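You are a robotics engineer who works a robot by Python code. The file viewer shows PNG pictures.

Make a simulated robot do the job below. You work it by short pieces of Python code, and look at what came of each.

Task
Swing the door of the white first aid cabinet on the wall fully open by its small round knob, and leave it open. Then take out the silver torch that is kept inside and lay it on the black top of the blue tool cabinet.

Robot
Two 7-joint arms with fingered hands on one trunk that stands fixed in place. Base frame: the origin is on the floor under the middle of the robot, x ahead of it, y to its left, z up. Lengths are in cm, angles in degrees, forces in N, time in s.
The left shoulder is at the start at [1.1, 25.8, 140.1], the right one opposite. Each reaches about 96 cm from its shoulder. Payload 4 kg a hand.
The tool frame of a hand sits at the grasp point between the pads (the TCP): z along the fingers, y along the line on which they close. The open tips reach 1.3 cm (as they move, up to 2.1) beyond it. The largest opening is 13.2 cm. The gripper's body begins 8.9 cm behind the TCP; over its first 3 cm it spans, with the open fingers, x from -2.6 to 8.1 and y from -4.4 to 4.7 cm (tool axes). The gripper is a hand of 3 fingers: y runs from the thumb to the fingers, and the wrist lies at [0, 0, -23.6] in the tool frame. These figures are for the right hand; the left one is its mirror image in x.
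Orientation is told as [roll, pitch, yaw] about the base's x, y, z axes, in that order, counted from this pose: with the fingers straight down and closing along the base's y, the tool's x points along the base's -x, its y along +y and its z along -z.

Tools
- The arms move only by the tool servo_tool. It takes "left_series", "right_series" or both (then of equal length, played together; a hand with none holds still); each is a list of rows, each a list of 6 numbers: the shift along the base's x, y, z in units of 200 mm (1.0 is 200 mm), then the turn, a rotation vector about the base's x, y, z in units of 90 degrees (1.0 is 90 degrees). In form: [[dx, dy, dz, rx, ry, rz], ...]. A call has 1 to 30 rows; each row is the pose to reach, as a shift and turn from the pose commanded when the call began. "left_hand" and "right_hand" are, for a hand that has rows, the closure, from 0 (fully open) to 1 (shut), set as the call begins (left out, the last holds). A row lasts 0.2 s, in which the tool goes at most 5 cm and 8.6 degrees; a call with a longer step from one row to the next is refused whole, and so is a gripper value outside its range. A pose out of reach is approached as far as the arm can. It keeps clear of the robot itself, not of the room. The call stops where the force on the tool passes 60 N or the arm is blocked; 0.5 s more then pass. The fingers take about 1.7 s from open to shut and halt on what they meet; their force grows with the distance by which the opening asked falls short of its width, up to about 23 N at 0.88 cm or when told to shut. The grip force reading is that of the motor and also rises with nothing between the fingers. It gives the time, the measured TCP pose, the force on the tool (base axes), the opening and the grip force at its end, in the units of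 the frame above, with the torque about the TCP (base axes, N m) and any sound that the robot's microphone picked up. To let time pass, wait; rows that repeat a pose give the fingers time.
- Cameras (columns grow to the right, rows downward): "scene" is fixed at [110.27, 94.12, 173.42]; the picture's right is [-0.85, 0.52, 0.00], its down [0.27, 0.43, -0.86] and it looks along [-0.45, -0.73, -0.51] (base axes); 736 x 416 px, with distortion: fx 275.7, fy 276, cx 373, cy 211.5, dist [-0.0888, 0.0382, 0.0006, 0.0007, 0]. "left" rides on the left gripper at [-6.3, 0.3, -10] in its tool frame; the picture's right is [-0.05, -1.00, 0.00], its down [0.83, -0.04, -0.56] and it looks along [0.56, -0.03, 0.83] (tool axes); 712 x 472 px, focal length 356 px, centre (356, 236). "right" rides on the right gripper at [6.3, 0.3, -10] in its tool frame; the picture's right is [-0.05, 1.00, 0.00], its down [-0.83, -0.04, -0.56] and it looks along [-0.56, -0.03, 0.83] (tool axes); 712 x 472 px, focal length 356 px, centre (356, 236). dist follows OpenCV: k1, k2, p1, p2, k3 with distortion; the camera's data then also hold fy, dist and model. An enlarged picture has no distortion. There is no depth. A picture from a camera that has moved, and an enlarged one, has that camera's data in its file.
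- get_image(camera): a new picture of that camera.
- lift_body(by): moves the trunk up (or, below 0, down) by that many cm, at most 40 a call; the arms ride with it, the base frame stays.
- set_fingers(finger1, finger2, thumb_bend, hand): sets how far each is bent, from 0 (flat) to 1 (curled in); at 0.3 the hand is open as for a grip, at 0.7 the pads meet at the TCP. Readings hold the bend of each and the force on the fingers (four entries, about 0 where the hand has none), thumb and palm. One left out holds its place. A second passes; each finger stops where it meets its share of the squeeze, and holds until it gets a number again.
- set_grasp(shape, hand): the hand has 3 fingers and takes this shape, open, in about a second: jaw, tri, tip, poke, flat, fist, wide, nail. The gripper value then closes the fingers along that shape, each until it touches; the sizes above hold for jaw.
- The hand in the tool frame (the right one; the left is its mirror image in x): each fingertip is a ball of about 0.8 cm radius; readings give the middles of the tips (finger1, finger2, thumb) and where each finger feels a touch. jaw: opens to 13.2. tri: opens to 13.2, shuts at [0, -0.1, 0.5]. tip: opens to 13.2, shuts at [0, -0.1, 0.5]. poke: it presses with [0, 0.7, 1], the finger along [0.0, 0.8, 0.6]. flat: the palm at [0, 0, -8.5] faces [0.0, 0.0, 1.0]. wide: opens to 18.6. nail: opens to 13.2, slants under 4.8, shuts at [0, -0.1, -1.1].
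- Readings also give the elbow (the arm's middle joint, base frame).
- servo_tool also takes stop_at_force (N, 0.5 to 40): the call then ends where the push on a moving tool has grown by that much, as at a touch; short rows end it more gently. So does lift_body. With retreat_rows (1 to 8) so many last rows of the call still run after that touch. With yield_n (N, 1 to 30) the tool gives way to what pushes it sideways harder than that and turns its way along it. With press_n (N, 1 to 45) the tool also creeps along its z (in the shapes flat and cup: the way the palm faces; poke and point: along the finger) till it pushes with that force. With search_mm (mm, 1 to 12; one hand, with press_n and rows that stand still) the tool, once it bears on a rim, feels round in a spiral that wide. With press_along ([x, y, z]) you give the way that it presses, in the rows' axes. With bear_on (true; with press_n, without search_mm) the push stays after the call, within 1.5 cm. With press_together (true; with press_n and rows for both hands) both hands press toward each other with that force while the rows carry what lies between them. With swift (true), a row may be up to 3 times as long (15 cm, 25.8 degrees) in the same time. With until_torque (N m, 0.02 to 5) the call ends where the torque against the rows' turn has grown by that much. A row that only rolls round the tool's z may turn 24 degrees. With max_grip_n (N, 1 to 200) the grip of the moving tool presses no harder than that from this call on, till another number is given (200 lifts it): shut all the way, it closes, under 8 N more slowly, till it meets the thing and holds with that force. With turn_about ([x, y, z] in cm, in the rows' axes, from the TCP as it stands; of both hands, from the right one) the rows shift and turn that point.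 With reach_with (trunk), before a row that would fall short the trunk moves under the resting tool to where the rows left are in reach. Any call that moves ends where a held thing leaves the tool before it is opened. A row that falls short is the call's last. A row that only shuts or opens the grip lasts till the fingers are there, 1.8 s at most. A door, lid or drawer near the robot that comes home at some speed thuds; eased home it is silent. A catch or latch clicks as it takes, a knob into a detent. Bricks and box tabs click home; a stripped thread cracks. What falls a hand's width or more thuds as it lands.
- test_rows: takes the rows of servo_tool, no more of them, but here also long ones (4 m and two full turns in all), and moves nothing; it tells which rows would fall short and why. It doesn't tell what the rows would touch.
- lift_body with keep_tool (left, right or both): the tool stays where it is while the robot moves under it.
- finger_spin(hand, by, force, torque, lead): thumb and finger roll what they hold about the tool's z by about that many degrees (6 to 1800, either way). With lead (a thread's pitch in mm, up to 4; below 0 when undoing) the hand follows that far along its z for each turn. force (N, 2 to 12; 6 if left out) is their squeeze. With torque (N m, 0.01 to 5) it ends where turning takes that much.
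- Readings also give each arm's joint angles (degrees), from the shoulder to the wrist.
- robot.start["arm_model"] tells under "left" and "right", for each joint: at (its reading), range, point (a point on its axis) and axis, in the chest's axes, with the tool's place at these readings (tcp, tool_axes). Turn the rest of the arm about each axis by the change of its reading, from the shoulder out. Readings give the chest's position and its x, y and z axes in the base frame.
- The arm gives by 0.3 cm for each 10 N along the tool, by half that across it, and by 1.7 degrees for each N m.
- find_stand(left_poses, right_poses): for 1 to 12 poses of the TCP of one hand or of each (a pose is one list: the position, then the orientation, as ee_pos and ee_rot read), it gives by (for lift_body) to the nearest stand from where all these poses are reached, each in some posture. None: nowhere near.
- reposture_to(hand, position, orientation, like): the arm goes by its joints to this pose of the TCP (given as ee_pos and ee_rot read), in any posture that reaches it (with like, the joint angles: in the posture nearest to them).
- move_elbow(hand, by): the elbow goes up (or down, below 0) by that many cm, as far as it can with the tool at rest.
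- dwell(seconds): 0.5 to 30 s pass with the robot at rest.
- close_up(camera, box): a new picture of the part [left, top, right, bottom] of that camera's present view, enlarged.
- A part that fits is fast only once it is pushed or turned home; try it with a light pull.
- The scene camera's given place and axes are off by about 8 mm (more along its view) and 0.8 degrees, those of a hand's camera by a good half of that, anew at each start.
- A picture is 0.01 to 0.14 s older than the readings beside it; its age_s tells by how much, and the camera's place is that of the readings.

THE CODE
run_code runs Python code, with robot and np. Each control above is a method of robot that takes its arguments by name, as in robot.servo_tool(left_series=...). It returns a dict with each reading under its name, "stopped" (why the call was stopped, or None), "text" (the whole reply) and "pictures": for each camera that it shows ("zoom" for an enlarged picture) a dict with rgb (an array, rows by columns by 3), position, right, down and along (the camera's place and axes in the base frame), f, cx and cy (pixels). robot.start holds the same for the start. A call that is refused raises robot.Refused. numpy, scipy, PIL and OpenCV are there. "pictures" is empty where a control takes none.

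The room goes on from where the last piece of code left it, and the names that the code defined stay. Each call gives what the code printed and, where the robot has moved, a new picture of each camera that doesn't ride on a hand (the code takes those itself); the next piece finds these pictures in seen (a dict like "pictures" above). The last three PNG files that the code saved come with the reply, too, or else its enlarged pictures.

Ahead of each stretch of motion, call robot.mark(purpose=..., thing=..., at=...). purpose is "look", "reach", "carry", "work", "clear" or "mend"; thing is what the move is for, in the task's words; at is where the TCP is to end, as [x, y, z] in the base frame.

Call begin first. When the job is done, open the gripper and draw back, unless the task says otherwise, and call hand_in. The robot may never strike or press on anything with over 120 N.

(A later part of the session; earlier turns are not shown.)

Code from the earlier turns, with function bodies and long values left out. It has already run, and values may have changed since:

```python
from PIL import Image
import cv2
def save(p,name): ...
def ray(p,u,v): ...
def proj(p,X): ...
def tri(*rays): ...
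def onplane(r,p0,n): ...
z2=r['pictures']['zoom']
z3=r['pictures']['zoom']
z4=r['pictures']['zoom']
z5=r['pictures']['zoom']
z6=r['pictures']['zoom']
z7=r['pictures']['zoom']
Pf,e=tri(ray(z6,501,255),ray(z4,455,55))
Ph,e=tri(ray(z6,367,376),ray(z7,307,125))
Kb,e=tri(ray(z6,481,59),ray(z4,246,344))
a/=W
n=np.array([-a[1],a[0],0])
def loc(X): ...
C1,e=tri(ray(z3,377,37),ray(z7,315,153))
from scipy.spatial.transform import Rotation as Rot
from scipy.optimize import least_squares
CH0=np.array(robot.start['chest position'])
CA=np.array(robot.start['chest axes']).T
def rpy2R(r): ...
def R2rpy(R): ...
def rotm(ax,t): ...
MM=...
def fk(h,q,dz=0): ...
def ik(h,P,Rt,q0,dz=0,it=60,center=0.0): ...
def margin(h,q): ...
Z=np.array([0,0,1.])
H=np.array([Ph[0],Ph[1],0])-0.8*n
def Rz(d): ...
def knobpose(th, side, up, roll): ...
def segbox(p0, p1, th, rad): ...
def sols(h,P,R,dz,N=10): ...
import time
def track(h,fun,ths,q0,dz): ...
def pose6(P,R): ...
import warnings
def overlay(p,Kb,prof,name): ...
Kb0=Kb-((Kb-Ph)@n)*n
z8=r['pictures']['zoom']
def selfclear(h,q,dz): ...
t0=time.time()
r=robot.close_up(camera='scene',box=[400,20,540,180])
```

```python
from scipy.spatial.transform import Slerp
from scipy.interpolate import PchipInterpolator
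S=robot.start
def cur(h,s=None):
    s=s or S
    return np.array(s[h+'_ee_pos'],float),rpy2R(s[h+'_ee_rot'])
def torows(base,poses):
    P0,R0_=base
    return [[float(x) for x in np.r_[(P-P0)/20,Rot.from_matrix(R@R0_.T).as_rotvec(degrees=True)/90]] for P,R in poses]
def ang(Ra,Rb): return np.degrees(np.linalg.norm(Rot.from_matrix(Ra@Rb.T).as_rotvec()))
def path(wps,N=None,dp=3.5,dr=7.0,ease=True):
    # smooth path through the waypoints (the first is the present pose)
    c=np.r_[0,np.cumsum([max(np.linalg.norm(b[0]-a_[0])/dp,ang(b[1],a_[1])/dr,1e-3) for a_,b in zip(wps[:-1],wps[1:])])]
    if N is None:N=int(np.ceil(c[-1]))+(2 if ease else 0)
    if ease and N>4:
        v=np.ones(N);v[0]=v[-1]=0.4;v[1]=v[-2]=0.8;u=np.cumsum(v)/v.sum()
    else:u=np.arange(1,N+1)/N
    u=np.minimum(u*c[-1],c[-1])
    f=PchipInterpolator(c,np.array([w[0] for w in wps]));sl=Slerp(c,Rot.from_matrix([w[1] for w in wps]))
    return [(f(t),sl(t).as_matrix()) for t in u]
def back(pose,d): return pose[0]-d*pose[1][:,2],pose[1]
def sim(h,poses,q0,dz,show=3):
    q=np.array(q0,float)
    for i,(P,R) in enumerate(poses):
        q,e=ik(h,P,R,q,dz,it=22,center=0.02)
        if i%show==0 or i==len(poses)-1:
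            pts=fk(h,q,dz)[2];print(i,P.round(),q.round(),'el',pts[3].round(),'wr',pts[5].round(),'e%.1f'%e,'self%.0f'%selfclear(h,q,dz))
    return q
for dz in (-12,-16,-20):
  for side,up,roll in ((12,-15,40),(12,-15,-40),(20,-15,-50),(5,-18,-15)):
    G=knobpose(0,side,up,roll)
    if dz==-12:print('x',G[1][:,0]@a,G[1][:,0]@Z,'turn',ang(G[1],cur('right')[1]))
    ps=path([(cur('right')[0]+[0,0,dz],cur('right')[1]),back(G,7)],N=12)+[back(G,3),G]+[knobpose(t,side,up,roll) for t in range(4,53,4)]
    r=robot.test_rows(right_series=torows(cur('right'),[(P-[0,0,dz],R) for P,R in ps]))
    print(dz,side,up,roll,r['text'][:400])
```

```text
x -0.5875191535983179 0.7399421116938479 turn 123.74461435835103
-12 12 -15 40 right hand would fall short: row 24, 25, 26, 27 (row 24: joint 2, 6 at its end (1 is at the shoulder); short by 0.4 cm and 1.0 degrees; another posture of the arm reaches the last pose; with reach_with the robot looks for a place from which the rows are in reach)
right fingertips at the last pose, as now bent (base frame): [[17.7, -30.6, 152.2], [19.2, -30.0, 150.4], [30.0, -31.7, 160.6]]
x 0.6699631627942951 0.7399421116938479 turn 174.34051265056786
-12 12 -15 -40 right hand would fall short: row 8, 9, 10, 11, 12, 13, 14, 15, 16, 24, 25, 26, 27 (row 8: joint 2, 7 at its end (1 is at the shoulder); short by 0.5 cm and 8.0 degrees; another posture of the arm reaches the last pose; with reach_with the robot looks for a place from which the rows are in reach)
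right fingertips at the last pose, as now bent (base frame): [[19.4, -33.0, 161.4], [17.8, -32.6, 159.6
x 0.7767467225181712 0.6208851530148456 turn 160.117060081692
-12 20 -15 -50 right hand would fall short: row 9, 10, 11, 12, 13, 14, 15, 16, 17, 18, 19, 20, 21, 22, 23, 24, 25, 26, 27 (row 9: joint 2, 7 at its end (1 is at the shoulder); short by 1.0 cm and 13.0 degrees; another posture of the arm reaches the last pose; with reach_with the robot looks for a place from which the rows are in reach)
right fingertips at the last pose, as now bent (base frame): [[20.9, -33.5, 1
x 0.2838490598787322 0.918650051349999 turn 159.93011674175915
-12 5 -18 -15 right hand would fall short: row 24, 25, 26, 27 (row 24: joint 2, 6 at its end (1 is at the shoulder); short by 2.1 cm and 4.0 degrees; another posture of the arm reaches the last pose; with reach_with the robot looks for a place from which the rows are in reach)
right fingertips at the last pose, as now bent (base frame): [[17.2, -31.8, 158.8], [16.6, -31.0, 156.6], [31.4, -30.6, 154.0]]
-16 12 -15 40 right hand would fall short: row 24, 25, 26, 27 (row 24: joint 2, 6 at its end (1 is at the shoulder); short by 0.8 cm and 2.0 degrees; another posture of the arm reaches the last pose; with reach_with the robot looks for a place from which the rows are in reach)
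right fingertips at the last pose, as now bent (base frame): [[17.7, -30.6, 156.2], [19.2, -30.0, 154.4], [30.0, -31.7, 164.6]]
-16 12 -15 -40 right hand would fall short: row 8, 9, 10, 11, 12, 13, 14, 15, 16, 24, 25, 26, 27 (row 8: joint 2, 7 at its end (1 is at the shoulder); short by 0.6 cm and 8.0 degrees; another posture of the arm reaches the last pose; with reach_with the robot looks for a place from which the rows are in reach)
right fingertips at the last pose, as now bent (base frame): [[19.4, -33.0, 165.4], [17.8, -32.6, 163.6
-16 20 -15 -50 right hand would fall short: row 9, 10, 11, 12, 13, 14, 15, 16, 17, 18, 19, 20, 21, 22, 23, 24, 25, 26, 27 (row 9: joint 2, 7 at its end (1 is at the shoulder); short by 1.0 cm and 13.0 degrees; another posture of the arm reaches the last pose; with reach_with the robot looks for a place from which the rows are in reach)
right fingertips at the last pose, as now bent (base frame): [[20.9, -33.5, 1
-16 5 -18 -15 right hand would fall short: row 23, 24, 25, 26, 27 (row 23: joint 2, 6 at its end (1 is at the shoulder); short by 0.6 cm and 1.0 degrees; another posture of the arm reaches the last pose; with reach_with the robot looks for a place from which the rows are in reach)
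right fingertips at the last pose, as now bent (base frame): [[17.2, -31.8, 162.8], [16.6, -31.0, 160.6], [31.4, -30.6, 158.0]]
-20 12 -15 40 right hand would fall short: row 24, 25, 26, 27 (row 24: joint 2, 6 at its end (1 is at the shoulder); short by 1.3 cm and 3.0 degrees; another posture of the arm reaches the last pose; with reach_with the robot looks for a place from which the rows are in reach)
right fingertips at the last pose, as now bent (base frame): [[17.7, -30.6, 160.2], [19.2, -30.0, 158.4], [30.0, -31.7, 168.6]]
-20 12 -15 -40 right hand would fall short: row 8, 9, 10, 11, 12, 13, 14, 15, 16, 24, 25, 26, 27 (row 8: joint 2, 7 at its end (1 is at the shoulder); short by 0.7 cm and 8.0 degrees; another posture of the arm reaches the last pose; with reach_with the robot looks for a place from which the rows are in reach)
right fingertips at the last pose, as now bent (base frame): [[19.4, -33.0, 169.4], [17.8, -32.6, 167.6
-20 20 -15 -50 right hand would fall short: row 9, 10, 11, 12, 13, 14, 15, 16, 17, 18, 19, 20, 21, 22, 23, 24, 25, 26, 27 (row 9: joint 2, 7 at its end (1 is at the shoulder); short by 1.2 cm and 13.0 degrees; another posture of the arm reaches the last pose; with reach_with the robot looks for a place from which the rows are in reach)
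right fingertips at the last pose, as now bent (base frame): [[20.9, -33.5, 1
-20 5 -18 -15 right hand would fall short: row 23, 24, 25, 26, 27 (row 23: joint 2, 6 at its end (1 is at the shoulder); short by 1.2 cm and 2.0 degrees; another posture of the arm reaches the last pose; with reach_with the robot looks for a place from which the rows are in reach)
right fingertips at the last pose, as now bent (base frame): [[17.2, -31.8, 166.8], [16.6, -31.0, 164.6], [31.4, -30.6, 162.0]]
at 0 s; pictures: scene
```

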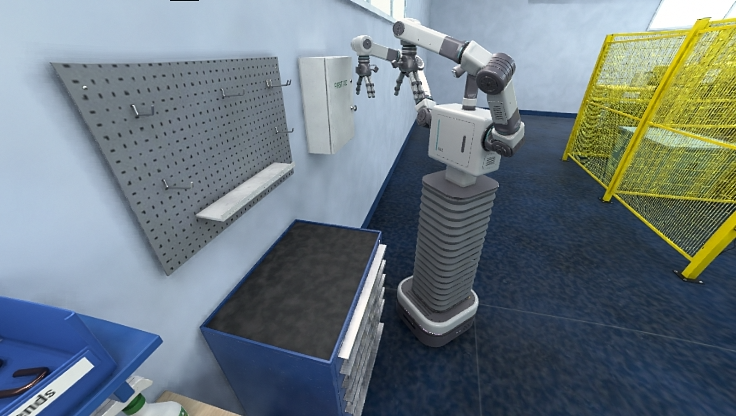

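```python
def tr(**kw):
    t=robot.test_rows(**kw)['text'];return ' / '.join(l for l in t.split('\n') if 'fingertips' not in l)
for dz in (-10,-15):
  for side,up,roll in ((18,-13,55),(20,-10,75),(20,0,90),(15,-15,60)):
    G=knobpose(0,side,up,roll)
    ps=path([(cur('right')[0]+[0,0,dz],cur('right')[1]),back(G,7)],N=12)+[back(G,3),G]+[knobpose(t,side,up,roll) for t in range(4,53,4)]
    print('R',dz,side,up,roll,round(ang(G[1],cur('right')[1])),tr(right_series=torows(cur('right'),[(P-[0,0,dz],R) for P,R in ps]))[:200])
dz=-12
G=knobpose(0,18,-13,55)
ps=path([(cur('right')[0]+[0,0,dz],cur('right')[1]),back(G,7)],N=12)+[back(G,3),G]+[knobpose(t,18,-13,55) for t in range(4,53,4)]
sim('right',ps,MM['right']['at'],dz)
for th0 in (38,):
  for side,up,roll in ((20,0,90),(15,0,90),(20,-10,75)):
    G=knobpose(th0,side,up,roll)
    ps=path([(cur('left')[0]+[0,0,dz],cur('left')[1]),back(G,14)],N=9)+[back(G,6),G]+[knobpose(t,side,up,roll) for t in range(45,136,5)]
    print('L',side,up,roll,round(ang(G[1],cur('left')[1])))
    sim('left',ps,MM['left']['at'],dz)
    print(tr(left_series=torows(cur('left'),[(P-[0,0,dz],R) for P,R in ps]))[:400])
```

```text
R -10 18 -13 55 118 right hand would fall short: row 19, 20, 21, 22, 23, 25, 26, 27 (row 19: joint 2, 4 at its end (1 is at the shoulder); short by 2.0 cm and 4.0 degrees; another posture of the arm reaches the last pose
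R -10 20 -10 75 108 right hand would fall short: row 18, 19, 20, 21, 22, 23, 24, 25, 26, 27 (row 18: joint 2, 4 at its end (1 is at the shoulder); short by 1.2 cm and 2.0 degrees; another posture of the arm reaches the l
R -10 20 0 90 107 right hand would fall short: row 16, 17, 18, 19, 20, 21, 22, 23, 24, 25, 26, 27 (row 16: joint 2, 4 at its end (1 is at the shoulder); short by 1.0 cm and 2.0 degrees; the last pose is in reach with t
R -10 15 -15 60 112 right hand would fall short: row 25, 26, 27 (row 25: joint 2, 6 at its end (1 is at the shoulder); short by 1.5 cm and 3.0 degrees; another posture of the arm reaches the last pose; with reach_with th
R -15 18 -13 55 118 right hand would fall short: row 25, 26, 27 (row 25: joint 2, 6 at its end (1 is at the shoulder); short by 1.2 cm and 2.0 degrees; another posture of the arm reaches the last pose; with reach_with th
R -15 20 -10 75 108 right hand would fall short: row 25, 26, 27 (row 25: joint 2, 6 at its end (1 is at the shoulder); short by 0.9 cm and 2.0 degrees; another posture of the arm reaches the last pose; with reach_with th
R -15 20 0 90 107 right hand would fall short: row 18, 19, 20, 21, 22, 23, 24, 25, 26, 27 (row 18: joint 2, 4 at its end (1 is at the shoulder); short by 0.9 cm and 2.0 degrees; another posture of the arm reaches the l
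R -15 15 -15 60 112 right hand would fall short: row 25, 26, 27 (row 25: joint 2, 6 at its end (1 is at the shoulder); short by 2.0 cm and 4.0 degrees; another posture of the arm reaches the last pose; with reach_with th
0 [ 32. -45. 141.] [ 18. 138.  -1.  93. -45. 104.  87.] el [ -4. -48. 153.] wr [ 31. -43. 165.] e0.0 self19
3 [ 30. -47. 142.] [ 29. 136.   2. 104. -64. 102.  69.] el [ -8. -49. 151.] wr [ 25. -38. 164.] e0.0 self19
6 [ 28. -50. 144.] [ 52. 130.  -4. 120. -83.  95.  47.] el [-14. -52. 144.] wr [ 16. -37. 159.] e0.0 self20
9 [ 26. -53. 145.] [ 92. 130. -31. 131. -93.  80.  11.] el [-20. -53. 130.] wr [  7. -41. 153.] e0.0 self20
12 [ 28. -56. 145.] [105. 131. -48. 130. -96.  67.  -7.] el [-19. -53. 125.] wr [  8. -46. 150.] e0.0 self20
15 [ 28. -54. 144.] [ 100.  126.  -40.  136. -105.   77.    7.] el [-18. -54. 127.] wr [ 10. -41. 149.] e0.0 self21
18 [ 26. -48. 144.] [  81.  116.  -13.  143. -107.  101.   26.] el [-13. -57. 133.] wr [ 10. -31. 149.] e0.0 self15
21 [ 24. -42. 144.] [ 40. 131.  24. 141. -95. 110.  52.] el [-12. -51. 148.] wr [ 12. -22. 149.] e0.0 self10
24 [ 24. -35. 144.] [ 22. 147.  37. 134. -82. 115.  69.] el [ -8. -43. 156.] wr [ 16. -14. 149.] e1.0 self7
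26 [ 24. -31. 144.] [ 19. 147.  40. 132. -79. 115.  73.] el [ -6. -43. 157.] wr [ 16. -13. 150.] e5.9 self7
L 20 0 90 93
0 [ 33.  -6. 145.] [143.  11. -98.  72. -40. 103. -23.] el [ 22.  29. 155.] wr [ 32.  -4. 169.] e0.0 self10
3 [ 27. -14. 145.] [141.  23. -88.  99. -47.  64.   3.] el [ 21.  36. 153.] wr [ 22.   0. 163.] e0.0 self12
6 [ 20. -23. 144.] [166.  20. -96. 119. -94.  21.  79.] el [  9.  34. 160.] wr [ 11.  -2. 150.] e0.0 self-1
9 [ 21. -33. 144.] [ 150.   -1.  -83.  112. -137.   47.  112.] el [ 18.  22. 158.] wr [ 10. -12. 144.] e0.0 self0
12 [ 24. -32. 144.] [ 135.    7.  -83.  113. -146.   32.  103.] el [ 25.  27. 152.] wr [ 18.  -9. 144.] e0.0 self7
15 [ 27. -24. 144.] [ 129.   24.  -88.  116. -140.    3.   89.] el [ 26.  37. 148.] wr [ 27.  -0. 144.] e0.0 self13
18 [ 31. -17. 144.] [ 134.   30. -103.  108. -141.  -32.   89.] el [ 24.  40. 149.] wr [ 37.   6. 144.] e0.0 self15
21 [ 37. -12. 144.] [ 130.   27. -109.   89. -146.  -63.   92.] el [ 26.  39. 147.] wr [ 49.   9. 144.] e0.0 self14
24 [ 44.  -8. 144.] [ 120.   14. -109.   57. -149.  -95.   97.] el [ 31.  31. 144.] wr [ 61.   9. 144.] e0.0 self11
27 [ 52.  -6. 144.] [ 107.    0.  -88.   25. -164. -115.  109.] el [ 33.  23. 138.] wr [ 68.   9. 142.] e4.6 self8
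29 [ 58.  -6. 144.] [ 105.    0.  -86.   23. -164. -115.  110.] el [ 34.  23. 137.] wr [ 69.   9. 140.] e11.3 self8
left hand would fall short: row 7, 8, 9, 10, 11, 12, 13, 27, 28, 29, 30 (row 7: the arm would meet the robot's body; short by 2.9 cm and 10.0 degrees; no clear posture reaches the last pose from here; with reach_with the robot looks for a place from which the rows are in reach)
L 15 0 90 92
0 [ 33.  -6. 145.] [143.  11. -98.  72. -40. 103. -23.] el [ 22.  29. 155.] wr [ 32.  -4. 169.] e0.0 self10
3 [ 27. -14. 145.] [139.  24. -88.  98. -46.  64.  -1.] el [ 22.  37. 153.] wr [ 23.   1. 163.] e0.0 self13
6 [ 21. -22. 144.] [163.  22. -99. 119. -89.  14.  69.] el [ 11.  36. 159.] wr [ 13.  -1. 150.] e0.0 self2
9 [ 21. -33. 144.] [ 143.    2.  -82.  113. -141.   43.  108.] el [ 21.  24. 155.] wr [ 13. -11. 144.] e0.0 self3
12 [ 24. -32. 144.] [ 130.    9.  -82.  112. -145.   26.   97.] el [ 27.  28. 150.] wr [ 20.  -9. 144.] e0.0 self8
15 [ 27. -24. 144.] [ 130.   24.  -91.  113. -137.   -6.   86.] el [ 26.  37. 149.] wr [ 29.  -1. 144.] e0.0 self13
18 [ 31. -17. 144.] [ 133.   28. -104.  104. -141.  -40.   89.] el [ 24.  39. 149.] wr [ 39.   5. 144.] e0.0 self14
21 [ 37. -12. 144.] [ 128.   24. -109.   84. -146.  -70.   92.] el [ 27.  37. 147.] wr [ 51.   8. 144.] e0.0 self13
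24 [ 44.  -8. 144.] [ 118.   10. -108.   50. -149. -102.   99.] el [ 31.  29. 143.] wr [ 62.   7. 144.] e0.0 self10
27 [ 52.  -6. 144.] [ 106.    1.  -87.   28. -164. -115.  109.] el [ 34.  24. 138.] wr [ 68.   8. 142.] e6.2 self9
29 [ 58.  -6. 144.] [ 104.    1.  -84.   26. -164. -115.  111.] el [ 34.  23. 136.] wr [ 68.   8. 140.] e12.8 self9
left hand would fall short: row 8, 27, 28, 29, 30 (row 8: the arm would meet the robot's body; short by 2.3 cm and 8.0 degrees; no clear posture reaches the last pose from here; with reach_with the robot looks for a place from which the rows are in reach)
L 20 -10 75 89
0 [ 33.  -6. 145.] [143.  11. -98.  71. -39. 104. -23.] el [ 22.  29. 155.] wr [ 33.  -4. 169.] e0.0 self10
3 [ 27. -14. 146.] [142.  21. -89.  94. -42.  69.   5.] el [ 21.  35. 154.] wr [ 23.  -1. 165.] e0.0 self13
6 [ 20. -23. 146.] [158.  20. -93. 112. -67.  28.  59.] el [ 14.  35. 158.] wr [ 12.  -3. 155.] e0.0 self1
9 [ 21. -33. 145.] [ 158.    1.  -88.  104. -111.   33.  110.] el [ 14.  23. 160.] wr [ 10. -12. 149.] e0.0 self-0
12 [ 24. -32. 144.] [ 144.    7.  -89.  105. -114.   20.   95.] el [ 21.  27. 156.] wr [ 18.  -9. 148.] e0.0 self7
15 [ 27. -24. 144.] [ 160.   16. -113.  109. -113.  -19.   99.] el [ 14.  33. 159.] wr [ 27.  -1. 148.] e0.0 self11
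18 [ 31. -17. 144.] [ 153.   22. -120.  103. -132.  -43.  105.] el [ 17.  36. 156.] wr [ 37.   5. 148.] e0.0 self14
21 [ 37. -12. 144.] [ 142.   21. -120.   85. -143.  -69.  108.] el [ 23.  35. 153.] wr [ 49.   8. 148.] e0.0 self13
24 [ 44.  -8. 144.] [ 127.    9. -117.   53. -149.  -99.  111.] el [ 29.  29. 147.] wr [ 61.   9. 148.] e0.0 self9
27 [ 52.  -6. 144.] [ 113.    0.  -98.   27. -164. -115.  118.] el [ 32.  23. 141.] wr [ 67.   9. 146.] e5.4 self8
29 [ 58.  -6. 144.] [ 111.    0.  -97.   25. -164. -115.  117.] el [ 33.  23. 140.] wr [ 68.  10. 145.] e12.0 self8
left hand would fall short: row 7, 8, 9, 10, 11, 12, 27, 28, 29, 30 (row 7: the arm would meet the robot's body; short by 0.8 cm and 3.0 degrees; no clear posture reaches the last pose from here; with reach_with the robot looks for a place from which the rows are in reach)
at 0 s; pictures: scene
```

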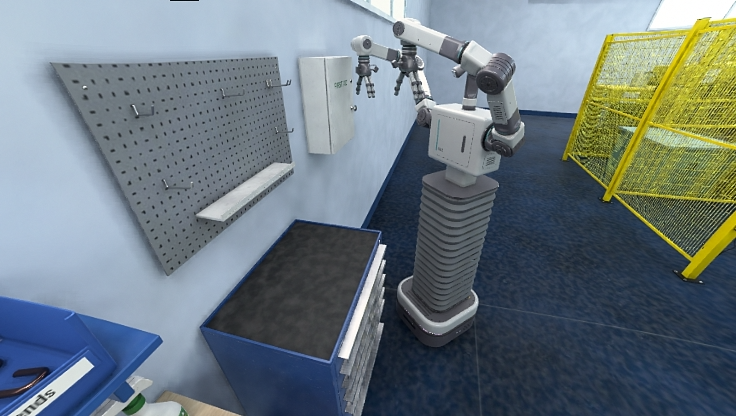

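```python
def show(r,hs=('left','right')):
    print('stopped',r['stopped'],'t',r.get('time'))
    for h in hs:
        print(h,r[h+'_ee_pos'],r[h+'_ee_rot'],'F',r[h+'_contact_force'],'M',r[h+'_moment'],'w',r[h+'_grip_width'],'g',r[h+'_grasp_force'],'q',r[h+'_joint angles'],'el',r[h+'_elbow'])
    for l in r['text'].split('\n'):
        if not (l.startswith('left_') or l.startswith('right_') or l.startswith('chest') or l.startswith('time')):print('  >',l)
GR=knobpose(0,18,-13,55)
robot.mark(purpose='reach',thing='knob of the first aid cabinet door',at=[float(x) for x in back(GR,7)[0]])
S=robot.lift_body(by=-16); show(S); print(S['chest position'],S['chest axes'])
def handpts(h,w=13.2):
    sx=1 if h=='right' else -1
    y=w/2+1.8
    pts=[[x,s*y,z] for x in(-2.4,2.4) for s in(-1,1) for z in(-3,2.0)]+[[x,s*5,z] for x in(-2.8,2.8) for s in(-1,1) for z in(-9,-14)]+[[sx*8.5,s*2,z] for s in(-1,1) for z in(-9,-13)]+[[-sx*5,s*2,-13] for s in(-1,1)]
    return np.array(pts,float)
def doorloc(X,th=0):
    X=(Rz(th)@(np.atleast_2d(X)-H).T).T+H-[Ph[0],Ph[1],0];return np.c_[X@a,X@n,X[:,2]]
pr=path([cur('right'),(np.array([27.5,-46,141.]),Slerp([0,1],Rot.from_matrix([cur('right')[1],GR[1]]))(0.45).as_matrix()),back(GR,7)])
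print(len(pr),[round(doorloc(P+handpts('right',13.2 if i<2 else 9)@R.T)[:,1].min(),1) for i,(P,R) in enumerate(pr)])
SL=(np.array([31.,-11,145]),knobpose(48,13,0,90)[1])
pl=path([cur('left'),SL],N=len(pr))
print(tr(left_series=torows(cur('left'),pl),right_series=torows(cur('right'),pr)))
```

```text
stopped None t 2.5
left [33.49, -4.9, 141.2] [0.0, 0.0, 0.0] F [-0.7, 0.4, 0.3] M [-0.03, -0.05, 0.02] w 13.2 g 0.1 q [139.1, 9.1, -80.8, 71.6, -50.9, 115.1, -14.8] el [28.67, 28.18, 147.42]
right [31.98, -44.0, 137.13] [0.0, -0.2, -0.1] F [-0.7, 0.4, 0.5] M [-0.02, -0.05, -0.02] w 13.19 g 0.1 q [30.4, 140.9, -6.7, 96.3, -39.9, 105.3, 88.9] el [-3.58, -47.5, 148.83]
  > trunk travel left (down, up): [-26.5, 19.7]
[0.52, -0.27, 123.87] [[0.9949, 0.0002, -0.101], [0.0, 1.0, 0.0017], [0.101, -0.0017, 0.9949]]
19 [np.float64(3.2), np.float64(3.2), np.float64(5.0), np.float64(5.1), np.float64(5.3), np.float64(5.5), np.float64(5.7), np.float64(5.9), np.float64(6.2), np.float64(6.5), np.float64(6.5), np.float64(6.4), np.float64(6.3), np.float64(6.2), np.float64(6.1), np.float64(6.0), np.float64(5.9), np.float64(5.8), np.float64(5.7)]
every row is in reach
at 2 s; pictures: scene
```

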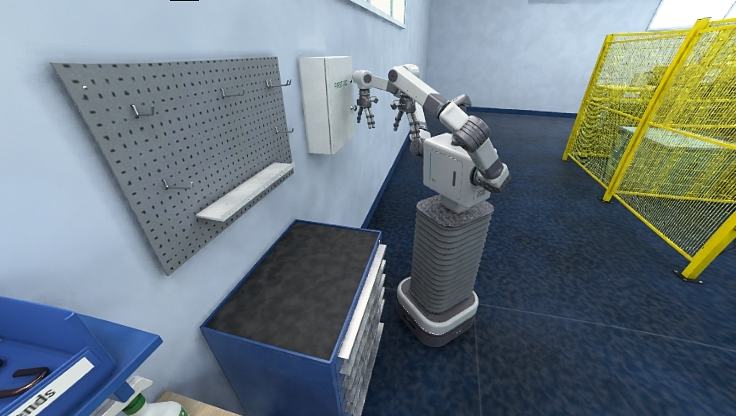

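```python
def upd(S):
    global CH0,CA
    CH0=np.array(S['chest position']);CA=np.array(S['chest axes']).T
upd(S)
def selfclear(h,q,dz=0):
    p,R,pts,_=fk(h,q,0)
    s=np.linspace(0,1,10)[:,None]
    X=np.r_[pts[3]+(pts[5]-pts[3])*s,pts[5]+(p-pts[5])*s, pts[2]+(pts[3]-pts[2])*s[4:]]
    X=(X-CH0)@CA+[-2.83,0,140.06]
    c=1e9
    for lo,hi in (([-14,-17,112],[10,17,147]),([-8,-7,147],[6,7,168])):
        c=min(c,np.linalg.norm(np.maximum(0,np.maximum(np.array(lo)-X,X-np.array(hi))),axis=1).min()-5)
    return c
print(fk('right',S['right_joint angles'])[0],fk('left',S['left_joint angles'])[0])
for side,up,roll in ((18,-13,55),(15,-15,60),(20,-10,75),(10,-15,50),(22,-15,60)):
    G=knobpose(0,side,up,roll)
    ps=path([cur('right'),back(G,7)],N=10)+[back(G,3),G]+[knobpose(t,side,up,roll) for t in range(3,55,3)]
    print('R',side,up,roll,tr(right_series=torows(cur('right'),ps))[:220])
for th0 in (34,38,42):
  for side,up,roll in ((15,0,90),(10,0,90),(5,0,90),(10,-10,90)):
    G=knobpose(th0,side,up,roll);nn=Rz(-th0)@n
    ps=path([cur('left'),SL],N=5)+[(G[0]+12*nn+[3,0,0],G[1]),(G[0]+7*nn,G[1]),(G[0]+3*nn,G[1]),G]+[knobpose(t,side,up,roll) for t in range(45,136,5)]
    print('L',th0,side,up,roll,tr(left_series=torows(cur('left'),ps))[:150])
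```

```text
[ 31.67 -43.82 137.31] [ 33.19  -4.74 141.33]
R 18 -13 55 right hand would fall short: row 26, 27, 28, 29, 30 (row 26: joint 2, 6 at its end (1 is at the shoulder); short by 0.3 cm and 1.0 degrees; another posture of the arm reaches the last pose; with reach_with the robot look
R 15 -15 60 right hand would fall short: row 26, 27, 28, 29, 30 (row 26: joint 2, 6 at its end (1 is at the shoulder); short by 1.1 cm and 2.0 degrees; another posture of the arm reaches the last pose; with reach_with the robot look
R 20 -10 75 right hand would fall short: row 27, 28, 29, 30 (row 27: joint 2, 6 at its end (1 is at the shoulder); short by 1.5 cm and 3.0 degrees; another posture of the arm reaches the last pose; with reach_with the robot looks fo
R 10 -15 50 right hand would fall short: row 25, 26, 27, 28, 29, 30 (row 25: joint 2, 6 at its end (1 is at the shoulder); short by 1.0 cm and 2.0 degrees; another posture of the arm reaches the last pose; with reach_with the robot 
R 22 -15 60 right hand would fall short: row 27, 28, 29, 30 (row 27: joint 2, 6 at its end (1 is at the shoulder); short by 0.6 cm and 1.0 degrees; another posture of the arm reaches the last pose; with reach_with the robot looks fo
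L 34 15 0 90 left hand would fall short: row 6, 7, 8, 9, 10, 25, 26, 27, 28 (row 6: the arm would meet the robot's body; short by 5.9 cm and 5.0 degrees; no clear 
L 34 10 0 90 left hand would fall short: row 6, 25, 26, 27, 28 (row 6: the arm would meet the robot's body; short by 4.0 cm and 2.0 degrees; no clear posture reach
L 34 5 0 90 left hand would fall short: row 24, 25, 26, 27, 28 (row 24: joint 5, 6 at its end (1 is at the shoulder); short by 1.0 cm and 2.0 degrees; no clear po
L 34 10 -10 90 left hand would fall short: row 6, 7, 8, 9, 24, 25, 26, 27, 28 (row 6: the arm would meet the robot's body; short by 5.2 cm and 4.0 degrees; no clear 
L 38 15 0 90 left hand would fall short: row 6, 25, 26, 27, 28 (row 6: the arm would meet the robot's body; short by 3.1 cm and 2.0 degrees; no clear posture reach
L 38 10 0 90 left hand would fall short: row 25, 26, 27, 28 (row 25: joint 5, 6 at its end (1 is at the shoulder); short by 2.4 cm and 4.0 degrees; no clear postur
L 38 5 0 90 left hand would fall short: row 24, 25, 26, 27, 28 (row 24: joint 5, 6 at its end (1 is at the shoulder); short by 1.0 cm and 2.0 degrees; no clear po
L 38 10 -10 90 left hand would fall short: row 6, 7, 8, 24, 25, 26, 27, 28 (row 6: the arm would meet the robot's body; short by 2.2 cm and 2.0 degrees; no clear pos
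L 42 15 0 90 left hand would fall short: row 7, 25, 26, 27, 28 (row 7: the arm would meet the robot's body; short by 4.6 cm and 0.0 degrees; no clear posture reach
L 42 10 0 90 left hand would fall short: row 25, 26, 27, 28 (row 25: joint 5, 6 at its end (1 is at the shoulder); short by 2.3 cm and 4.0 degrees; no clear postur
L 42 5 0 90 left hand would fall short: row 24, 25, 26, 27, 28 (row 24: joint 5, 6 at its end (1 is at the shoulder); short by 1.0 cm and 2.0 degrees; no clear po
L 42 10 -10 90 left hand would fall short: row 24, 25, 26, 27, 28 (row 24: joint 6 at its end (1 is at the shoulder); short by 0.5 cm and 1.0 degrees; no clear postu
at 2 s; pictures: scene
```

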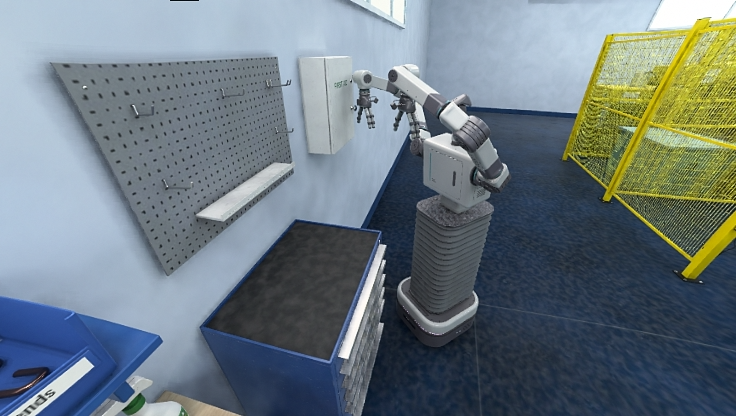

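```python
RG=(20,-12,62)
GR=knobpose(0,*RG)
pr=path([cur('right'),(np.array([27.5,-46,141.]),Slerp([0,1],Rot.from_matrix([cur('right')[1],GR[1]]))(0.45).as_matrix()),back(GR,7)])
SL=(np.array([31.,-12,144.5]),knobpose(45,10,0,90)[1])
pl=path([cur('left'),SL],N=len(pr))
t=tr(left_series=torows(cur('left'),pl),right_series=torows(cur('right'),pr));print(t)
if 'every row' in t:
    robot.mark(purpose='reach',thing='knob of the first aid cabinet door',at=[float(x) for x in pr[-1][0]])
    S=robot.servo_tool(left_series=torows(cur('left'),pl),right_series=torows(cur('right'),pr),left_hand=0.5,right_hand=0.5);show(S);upd(S)
    print(S['right_fingertips'],S['left_fingertips'])
    R1=robot.get_image(camera='right')['pictures']['right'];save(R1,'r.png')
    L1=robot.get_image(camera='left')['pictures']['left'];save(L1,'l.png')
```

```text
every row is in reach
stopped None t 7.5
left [30.93, -11.79, 144.59] [-89.8, -0.1, 10.0] F [-0.3, -0.6, -0.5] M [0.04, -0.02, 0.03] w 6.55 g 0.0 q [117.8, 44.3, -71.3, 123.7, -79.2, 19.3, 21.3] el [28.59, 47.35, 133.98]
right [24.9, -54.61, 145.17] [-76.3, 27.3, 71.3] F [0.5, -0.5, -0.6] M [0.03, -0.02, 0.02] w 6.58 g 0.1 q [114.4, 129.2, -35.8, 125.8, -86.1, 79.0, -7.3] el [-15.48, -53.58, 119.51]
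  > left joints allow a turn about the tool's z of: [190.0, -330.0]
  > right joints allow a turn about the tool's z of: [180.0, -160.0]
  > trunk travel left (down, up): [-26.5, 19.7]
[[1.23, 4.14, 0.41], [-1.16, 4.06, 0.46], [-0.05, -4.18, 0.43]] [[-1.19, 4.12, 0.63], [1.1, 4.09, 0.63], [0.02, -4.19, 0.42]]
at 8 s; pictures: scene, r.png, l.png
```

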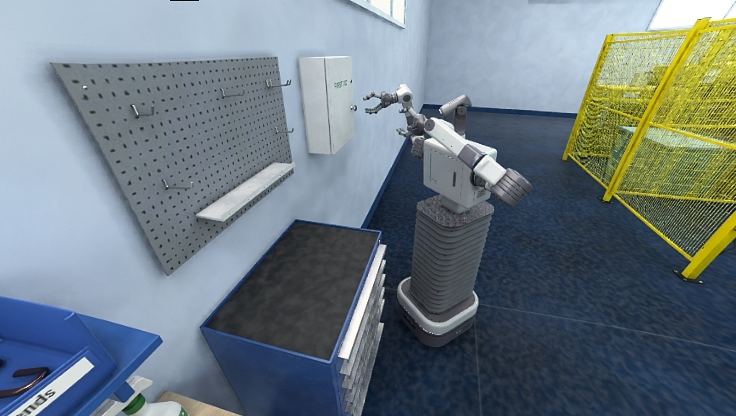

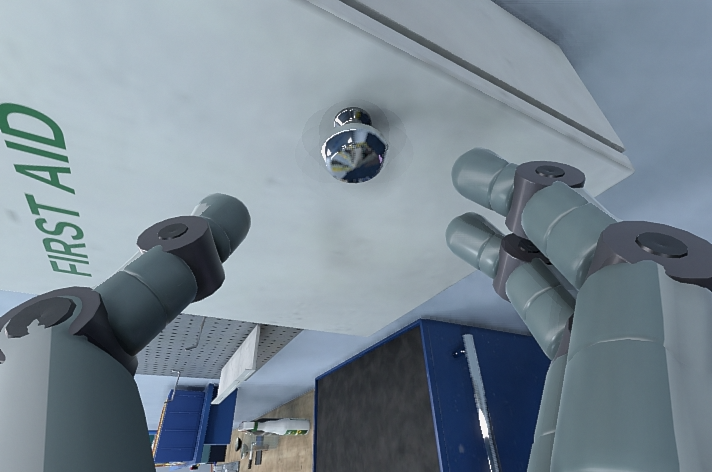

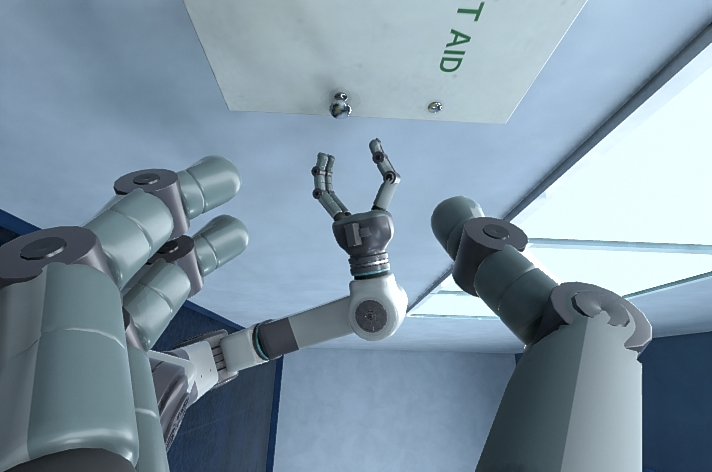

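```python
def tips(h,s=None):
    s=s or S;P,R=cur(h,s);return P+np.array(s[h+'_fingertips'])@R.T
def draw(p,name,circ=(),balls=(),pts=()):
    im=p['rgb'].copy()
    for C,nn,rr in circ:
        e1=np.cross(nn,Z);e1/=np.linalg.norm(e1);e2=np.cross(nn,e1)
        q=np.array([proj(p,C+rr*(np.cos(t)*e1+np.sin(t)*e2)) for t in np.linspace(0,2*np.pi,60)])
        cv2.polylines(im,[np.round(q*16).astype(np.int32)],False,(255,0,0),1,cv2.LINE_AA,4)
    for C,rr in balls:
        d=C-p['position'];L=np.linalg.norm(d);d/=L;e1=np.cross(d,p['down']);e1/=np.linalg.norm(e1);e2=np.cross(d,e1)
        q=np.array([proj(p,C+rr*(np.cos(t)*e1+np.sin(t)*e2)) for t in np.linspace(0,2*np.pi,60)])
        cv2.polylines(im,[np.round(q*16).astype(np.int32)],False,(255,255,0),1,cv2.LINE_AA,4)
    for X in pts:
        cv2.drawMarker(im,tuple(int(round(v)) for v in proj(p,X)),(255,0,255),cv2.MARKER_CROSS,9,1)
    Image.fromarray(im).save(name)
zr=robot.close_up(camera='right',box=[180,70,520,296])['pictures']['zoom']
zl=robot.close_up(camera='left',box=[290,80,425,200])['pictures']['zoom']
kc=[(Kb0+0.1*n,n,0.95),(Kb0+2.4*n,n,1.62)]
draw(zr,'a.png',kc,[(t,0.8) for t in tips('right')])
draw(zl,'b.png',kc,[(t,0.8) for t in tips('right')])
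draw(L1,'c.png',kc,[(t,0.8) for t in tips('left')],[Pf])
print(Kb0,loc(Kb0))
```

```text
[ 32.4  -58.91 143.91] [-31.2    0.   143.91]
at 8 s; pictures: a.png, b.png, c.png
```

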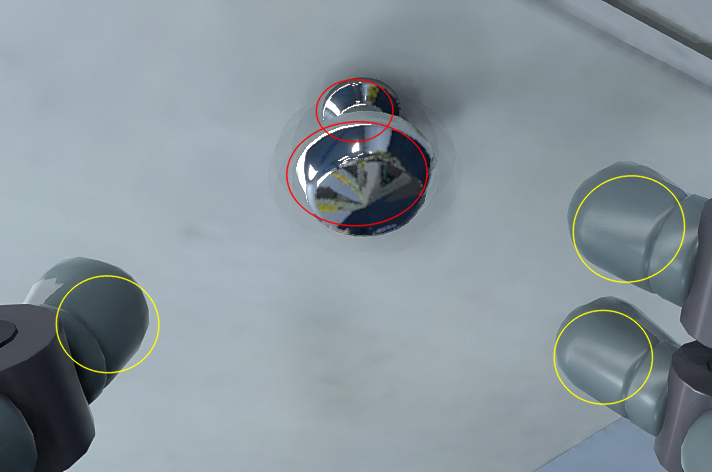

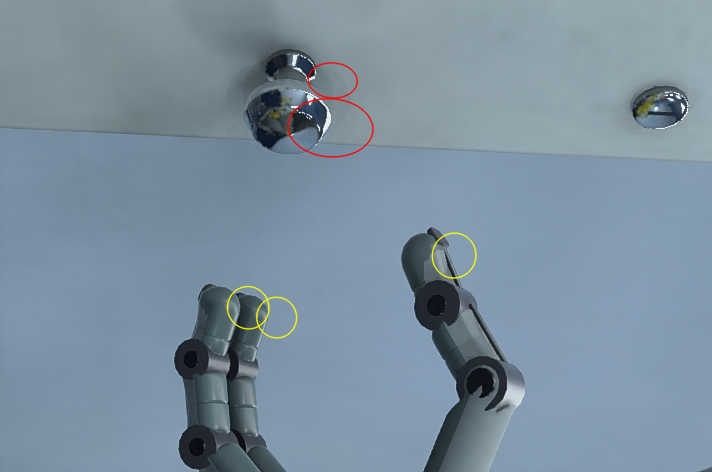

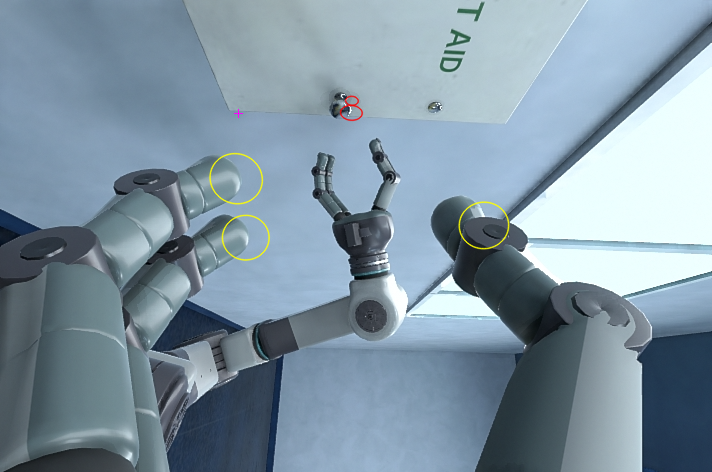

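```python
def corr(p,d):
    q=dict(p);B=np.c_[p['right'],p['down'],p['along']]
    q['position']=np.array(p['position'])+B@d[:3];B2=B@Rot.from_rotvec(np.radians(d[3:])).as_matrix()
    q['right'],q['down'],q['along']=B2.T;return q
S0=robot.start;S1=S
tR0=tips('right',S0);tL0=tips('left',S0);tR1=tips('right',S1);tL1=tips('left',S1)
PTS={'Kb':Kb0+0.1*n,'Kr':Kb0+2.4*n,'Pf':Pf,'Ph':Ph,'C1':C1,'C2':np.array([49.63,2.36,96.85]),'Tf':np.array([29.3,-62,171.3])}
OBS=[('right',z4,'Kb',246,344,3),('right',z4,'Kr',288,253,3),('right',z4,'Pf',455,55,3),('right',z7,'Ph',307,125,2),('right',z7,'C1',315,153,2),
('right',zr,'Kb',362,109,3),('right',zr,'Kr',365,176,3),('right',R1,'Pf',633,171,2),('right',R1,'Ph',388,338,4),('right',R1,'C1',420,318,2),('right',R1,'C2',315,377,30),
('right',zr,tR1[2],98,311,10),('right',zr,tR1[0],624,218,10),('right',zr,tR1[1],606,347,10),
('left',zl,'Kb',291,67,3),('left',zl,'Kr',288,116,3),('left',L1,'Pf',230,110,1.5),('left',L1,'Tf',506,123,1.5),
('left',zl,tR1[2],423,258,5),('left',zl,tR1[1],219,308,5),('left',zl,tR1[0],247,314,5),
('left',L1,tL1[0],214,181,5),('left',L1,tL1[1],225,238,5),('left',L1,tL1[2],457,222,5),
('scene',z8,'Kb',329,207,4),('scene',z8,'Kr',385,211,4),('scene',z6,'Pf',501,255,2),('scene',z6,'Ph',367,376,2),('scene',z3,'C1',377,37,2),('scene',z3,'C2',534,59,2),('scene',z5,'Tf',503,60,2),
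('scene',z5,tR0[2],551,360,3),('scene',z5,tR0[1],674,385,3),('scene',z5,tR0[0],644,388,3),
('scene',z2,tL0[2],577,173,3)]
def bundle(OBS,PTS,extra=None):
    names=list(PTS);cams=['left','right','scene']
    def un(x):return {c:x[6*i:6*i+6] for i,c in enumerate(cams)},{k:x[18+3*i:21+3*i] for i,k in enumerate(names)}
    def f(x):
        D,X=un(x);r=[]
        for c,p,k,u,v,s in OBS:
            r+=list((proj(corr(p,D[c]),X[k] if isinstance(k,str) else k)-[u,v])/s)
        for c in cams:
            sg=np.array([.6,.6,.9,.6,.6,.6]) if c=='scene' else np.array([.3,.3,.4,.4,.4,.4]);r+=list(D[c]/sg)
        r+=[(X['Pf'][2]-X['Ph'][2])/.05,(X['Kb'][2]-X['Kr'][2])/.05,(X['C1'][2]-X['C2'][2])/.05]+list((X['Pf']-X['Tf'])[:2]/.05)
        aa=X['Ph']-X['Pf'];aa/=np.linalg.norm(aa);nn=np.cross(Z,aa)
        r+=[((X['Kb']-X['Pf'])@nn-0.1)/.1,((X['Kr']-X['Kb'])@aa)/.05]
        if extra:r+=extra(X)
        return np.array(r)
    x0=np.r_[np.zeros(18),np.concatenate([PTS[k] for k in names])]
    s=least_squares(f,x0,loss='soft_l1');D,X=un(s.x)
    return D,X,s.fun
D,X,res=bundle(OBS,PTS)
print(D);print({k:(v,loc(v)) for k,v in X.items()});print(res[:2*len(OBS)].reshape(-1,2).T.round(1))
```

```text
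{'left': array([ 0.71, -0.01, -0.19, -0.15,  0.35,  0.24]), 'right': array([ 0.13,  0.1 ,  0.35, -0.01,  0.03,  0.19]), 'scene': array([-0.08, -0.03,  0.54, -0.06, -0.17, -0.09])}
{'Kb': (array([ 32.67, -58.91, 143.42]), array([-31.01,  -0.18, 143.42])), 'Kr': (array([ 31.01, -57.27, 143.43]), array([-31.03,   2.15, 143.43])), 'Pf': (array([ 29.79, -62.01, 125.25]), array([-35.24,  -0.34, 125.25])), 'Ph': (array([ 54.9 , -36.77, 125.24]), array([  0.36,  -0.25, 125.24])), 'C1': (array([ 82.12, -30.15,  96.71]), array([ 24.29, -14.81,  96.71])), 'C2': (array([50.13,  2.04, 96.71]), array([24.43, 30.58, 96.71])), 'Tf': (array([ 29.79, -62.01, 170.95]), array([-35.24,  -0.34, 170.95]))}
[[ -0.2   0.8   0.1   0.1  -0.2  -0.1   0.    0.3  -5.3  -0.5   4.6  -0.6
    0.2  -0.6  -0.1   0.1  -0.9   0.3   0.2   0.1   0.4  -0.1   0.1   0.2
    0.    0.2  -0.1   0.3  -0.2  -0.2  -0.1  -0.2 -10.9   9.6  -0.1]
 [  0.3   0.1  -0.2   0.   -0.2  -0.2  -0.8   0.3  -0.5   0.3   6.5   0.7
   -0.    0.3   0.4   0.3  -0.3   0.4  -1.1  -0.6   0.2  -0.4  -0.2   0.4
    0.5   0.1  -0.3  -0.3  -0.    0.1   0.2  -0.7   1.   -0.7   0.4]]
at 8 s; pictures: none, as the robot has not moved
```

```python
Ph=X['Ph'].copy();Pf=X['Pf'].copy();a=Ph-Pf;a[2]=0;a/=np.linalg.norm(a);n=np.cross(Z,a)
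Kr=X['Kr'].copy();Kc=Kr.copy();H=np.array([Ph[0],Ph[1],0])-0.7*n-0.2*a
print(loc(Kr),loc(X['Kb']))
def grasp(th,g,d=0.4):
    P,R=knobpose(th,*g);return P+d*R[:,2],R
GR=grasp(0,RG)
print(doorloc(GR[0]+np.array([[1.2,2.4,.45],[-1.2,2.4,.45],[0,-2.4,.45]])@GR[1].T))
pr=path([cur('right'),back(GR,3),GR],dp=2)
robot.mark(purpose='reach',thing='knob of the first aid cabinet door',at=[float(x) for x in GR[0]])
S=robot.servo_tool(right_series=torows(cur('right'),pr),right_hand=0.56);show(S,['right'])
if S['stopped'] is None and np.linalg.norm(S['right_contact_force'])<6:
    S=robot.servo_tool(right_series=[[0,0,0,0,0,0]],right_hand=1.0);show(S,['right'])
print(S['right_fingertips'],S['right_finger forces'],doorloc(tips('right')))
def pic(c,box=None):
    p=robot.get_image(camera=c)['pictures'][c] if box is None else robot.close_up(camera=c,box=box)['pictures']['zoom']
    return corr(p,D[c])
R2=pic('right');save(R2,'r.png');zl2=pic('left',[290,60,425,180]);save(zl2,'l.png')
```

```text
[-31.39   2.48 143.43] [-31.37   0.15 143.42]
[[-33.27   1.25 141.73]
 [-31.35   2.2  140.63]
 [-29.89   1.67 145.32]]
stopped None t 9.2
right [31.2, -57.49, 143.55] [-76.7, 27.4, 71.5] F [0.2, 0.1, 0.3] M [0.02, -0.02, 0.01] w 5.81 g 0.0 q [114.3, 125.5, -46.7, 124.8, -94.7, 71.3, -6.1] el [-13.35, -54.75, 120.12]
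  > right joints allow a turn about the tool's z of: [180.0, -160.0]
  > trunk travel left (down, up): [-26.5, 19.7]
stopped None t 11.0
right [31.15, -57.52, 143.54] [-76.7, 27.4, 71.5] F [0.8, -1.1, -0.6] M [0.04, 0.04, -0.01] w 2.45 g 23.0 q [114.3, 125.5, -46.7, 124.8, -94.7, 71.3, -6.0] el [-13.35, -54.81, 119.93]
  > right joints allow a turn about the tool's z of: [180.0, -160.0]
  > trunk travel left (down, up): [-26.5, 19.7]
[[1.18, 1.49, 0.52], [-1.2, 1.9, 0.47], [-0.01, -2.36, 0.36]] [2.4, 4.4, 0.1, 0.0, 6.4, 0.0] [[-32.97   1.27 142.69]
 [-31.3    2.25 141.25]
 [-30.14   1.86 145.5 ]]
at 11 s; pictures: scene, r.png, l.png
```

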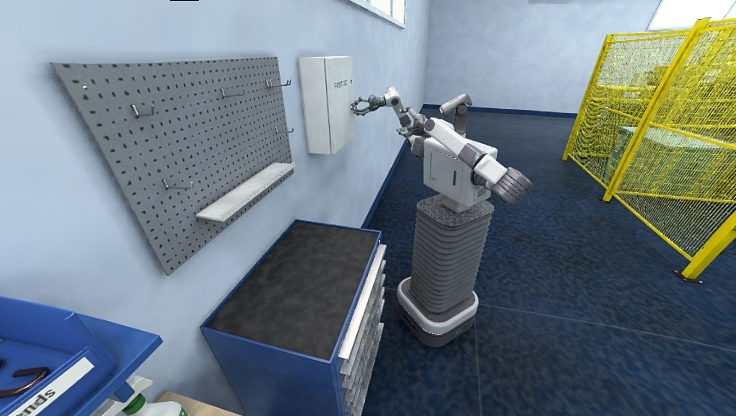

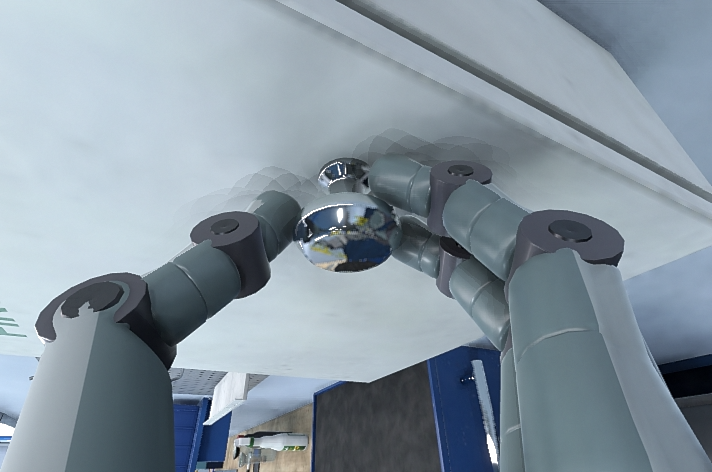

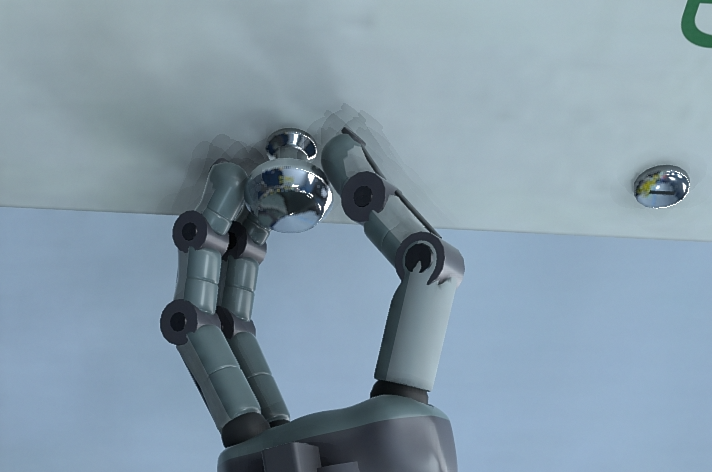

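```python
def arc(base,dths):
    return [(H+Rz(-t)@(base[0]-H),Rz(-t)@base[1]) for t in dths]
B0=cur('right')
pr=arc(B0,[0.6,1.5,3,5,7.5,10,13,16,19,22,25,28,31,34,36.5,38.5,40])
t=tr(right_series=torows(B0,pr));print(t)
robot.mark(purpose='work',thing='door of the first aid cabinet, by its knob',at=[float(x) for x in pr[-1][0]])
S=robot.servo_tool(right_series=torows(B0,pr),yield_n=8);show(S,['right']);upd(S)
print(pr[-1][0],R2rpy(pr[-1][1]))
print(S['right_fingertips'],S['right_finger forces'])
R3=pic('right');save(R3,'r.png');L3=pic('left');save(L3,'l.png')
```

```text
every row is in reach
stopped None t 14.9
right [23.51, -37.08, 143.46] [-76.5, 27.2, 31.2] F [-7.5, -0.6, -0.9] M [0.16, -0.04, -0.08] w 2.29 g 23.0 q [42.5, 144.4, 33.7, 134.2, -82.3, 112.7, 61.4] el [-11.11, -44.22, 148.18]
  > right joints allow a turn about the tool's z of: [110.0, -230.0]
  > trunk travel left (down, up): [-26.5, 19.7]
[ 23.86 -37.32 143.54] [-76.7  27.4  31.5]
[[1.2, 1.17, 0.29], [-1.2, 1.9, 0.47], [-0.02, -2.12, 0.31]] [17.6, 12.9, 0.0, 0.0, 20.9, 0.0]
at 15 s; pictures: scene, r.png, l.png
```

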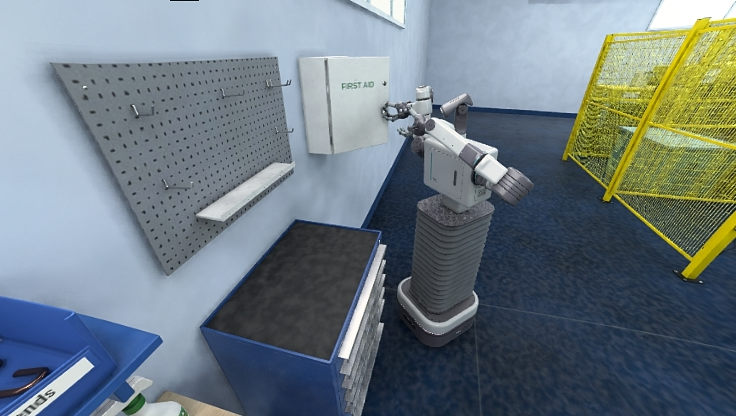

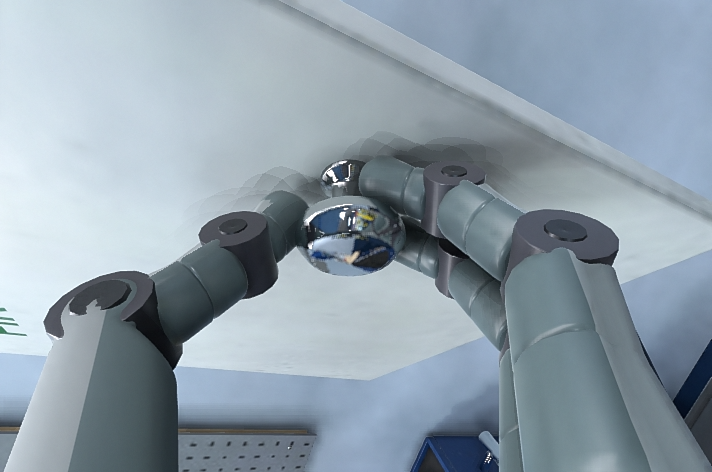

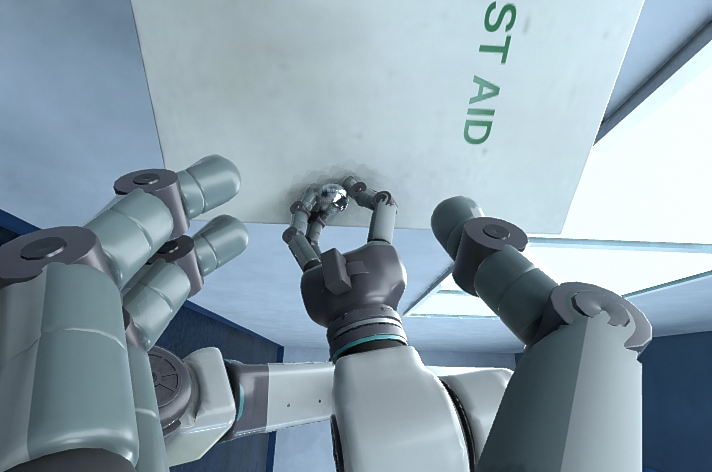

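```python
zl3=pic('left',[280,160,400,240]);zr3=pic('right',[260,140,440,290]);zs3=corr(robot.close_up(camera='scene',box=[310,45,400,160])['pictures']['zoom'],D['scene'])
H=np.array([Ph[0],Ph[1],0])-1.4*n
def dpt(X,th):return H+Rz(-th)@(X-H)
th=40.3;nn=Rz(-th)@n
kc=[(dpt(Kr-2.35*n,th),nn,0.95),(dpt(Kr,th),nn,1.62)]
Tf=X['Tf']
draw(zr3,'a.png',kc);draw(L3,'b.png',kc,pts=[dpt(Pf,th),dpt(Tf,th)]);draw(zs3,'c.png',kc,pts=[dpt(Pf,th),dpt(Tf,th),dpt(Ph,th),Ph])
print(dpt(Kr,th),dpt(Pf,th))
```

```text
[ 24.3  -36.54 143.43] [ 20.3  -39.37 125.25]
at 15 s; pictures: a.png, b.png, c.png
```

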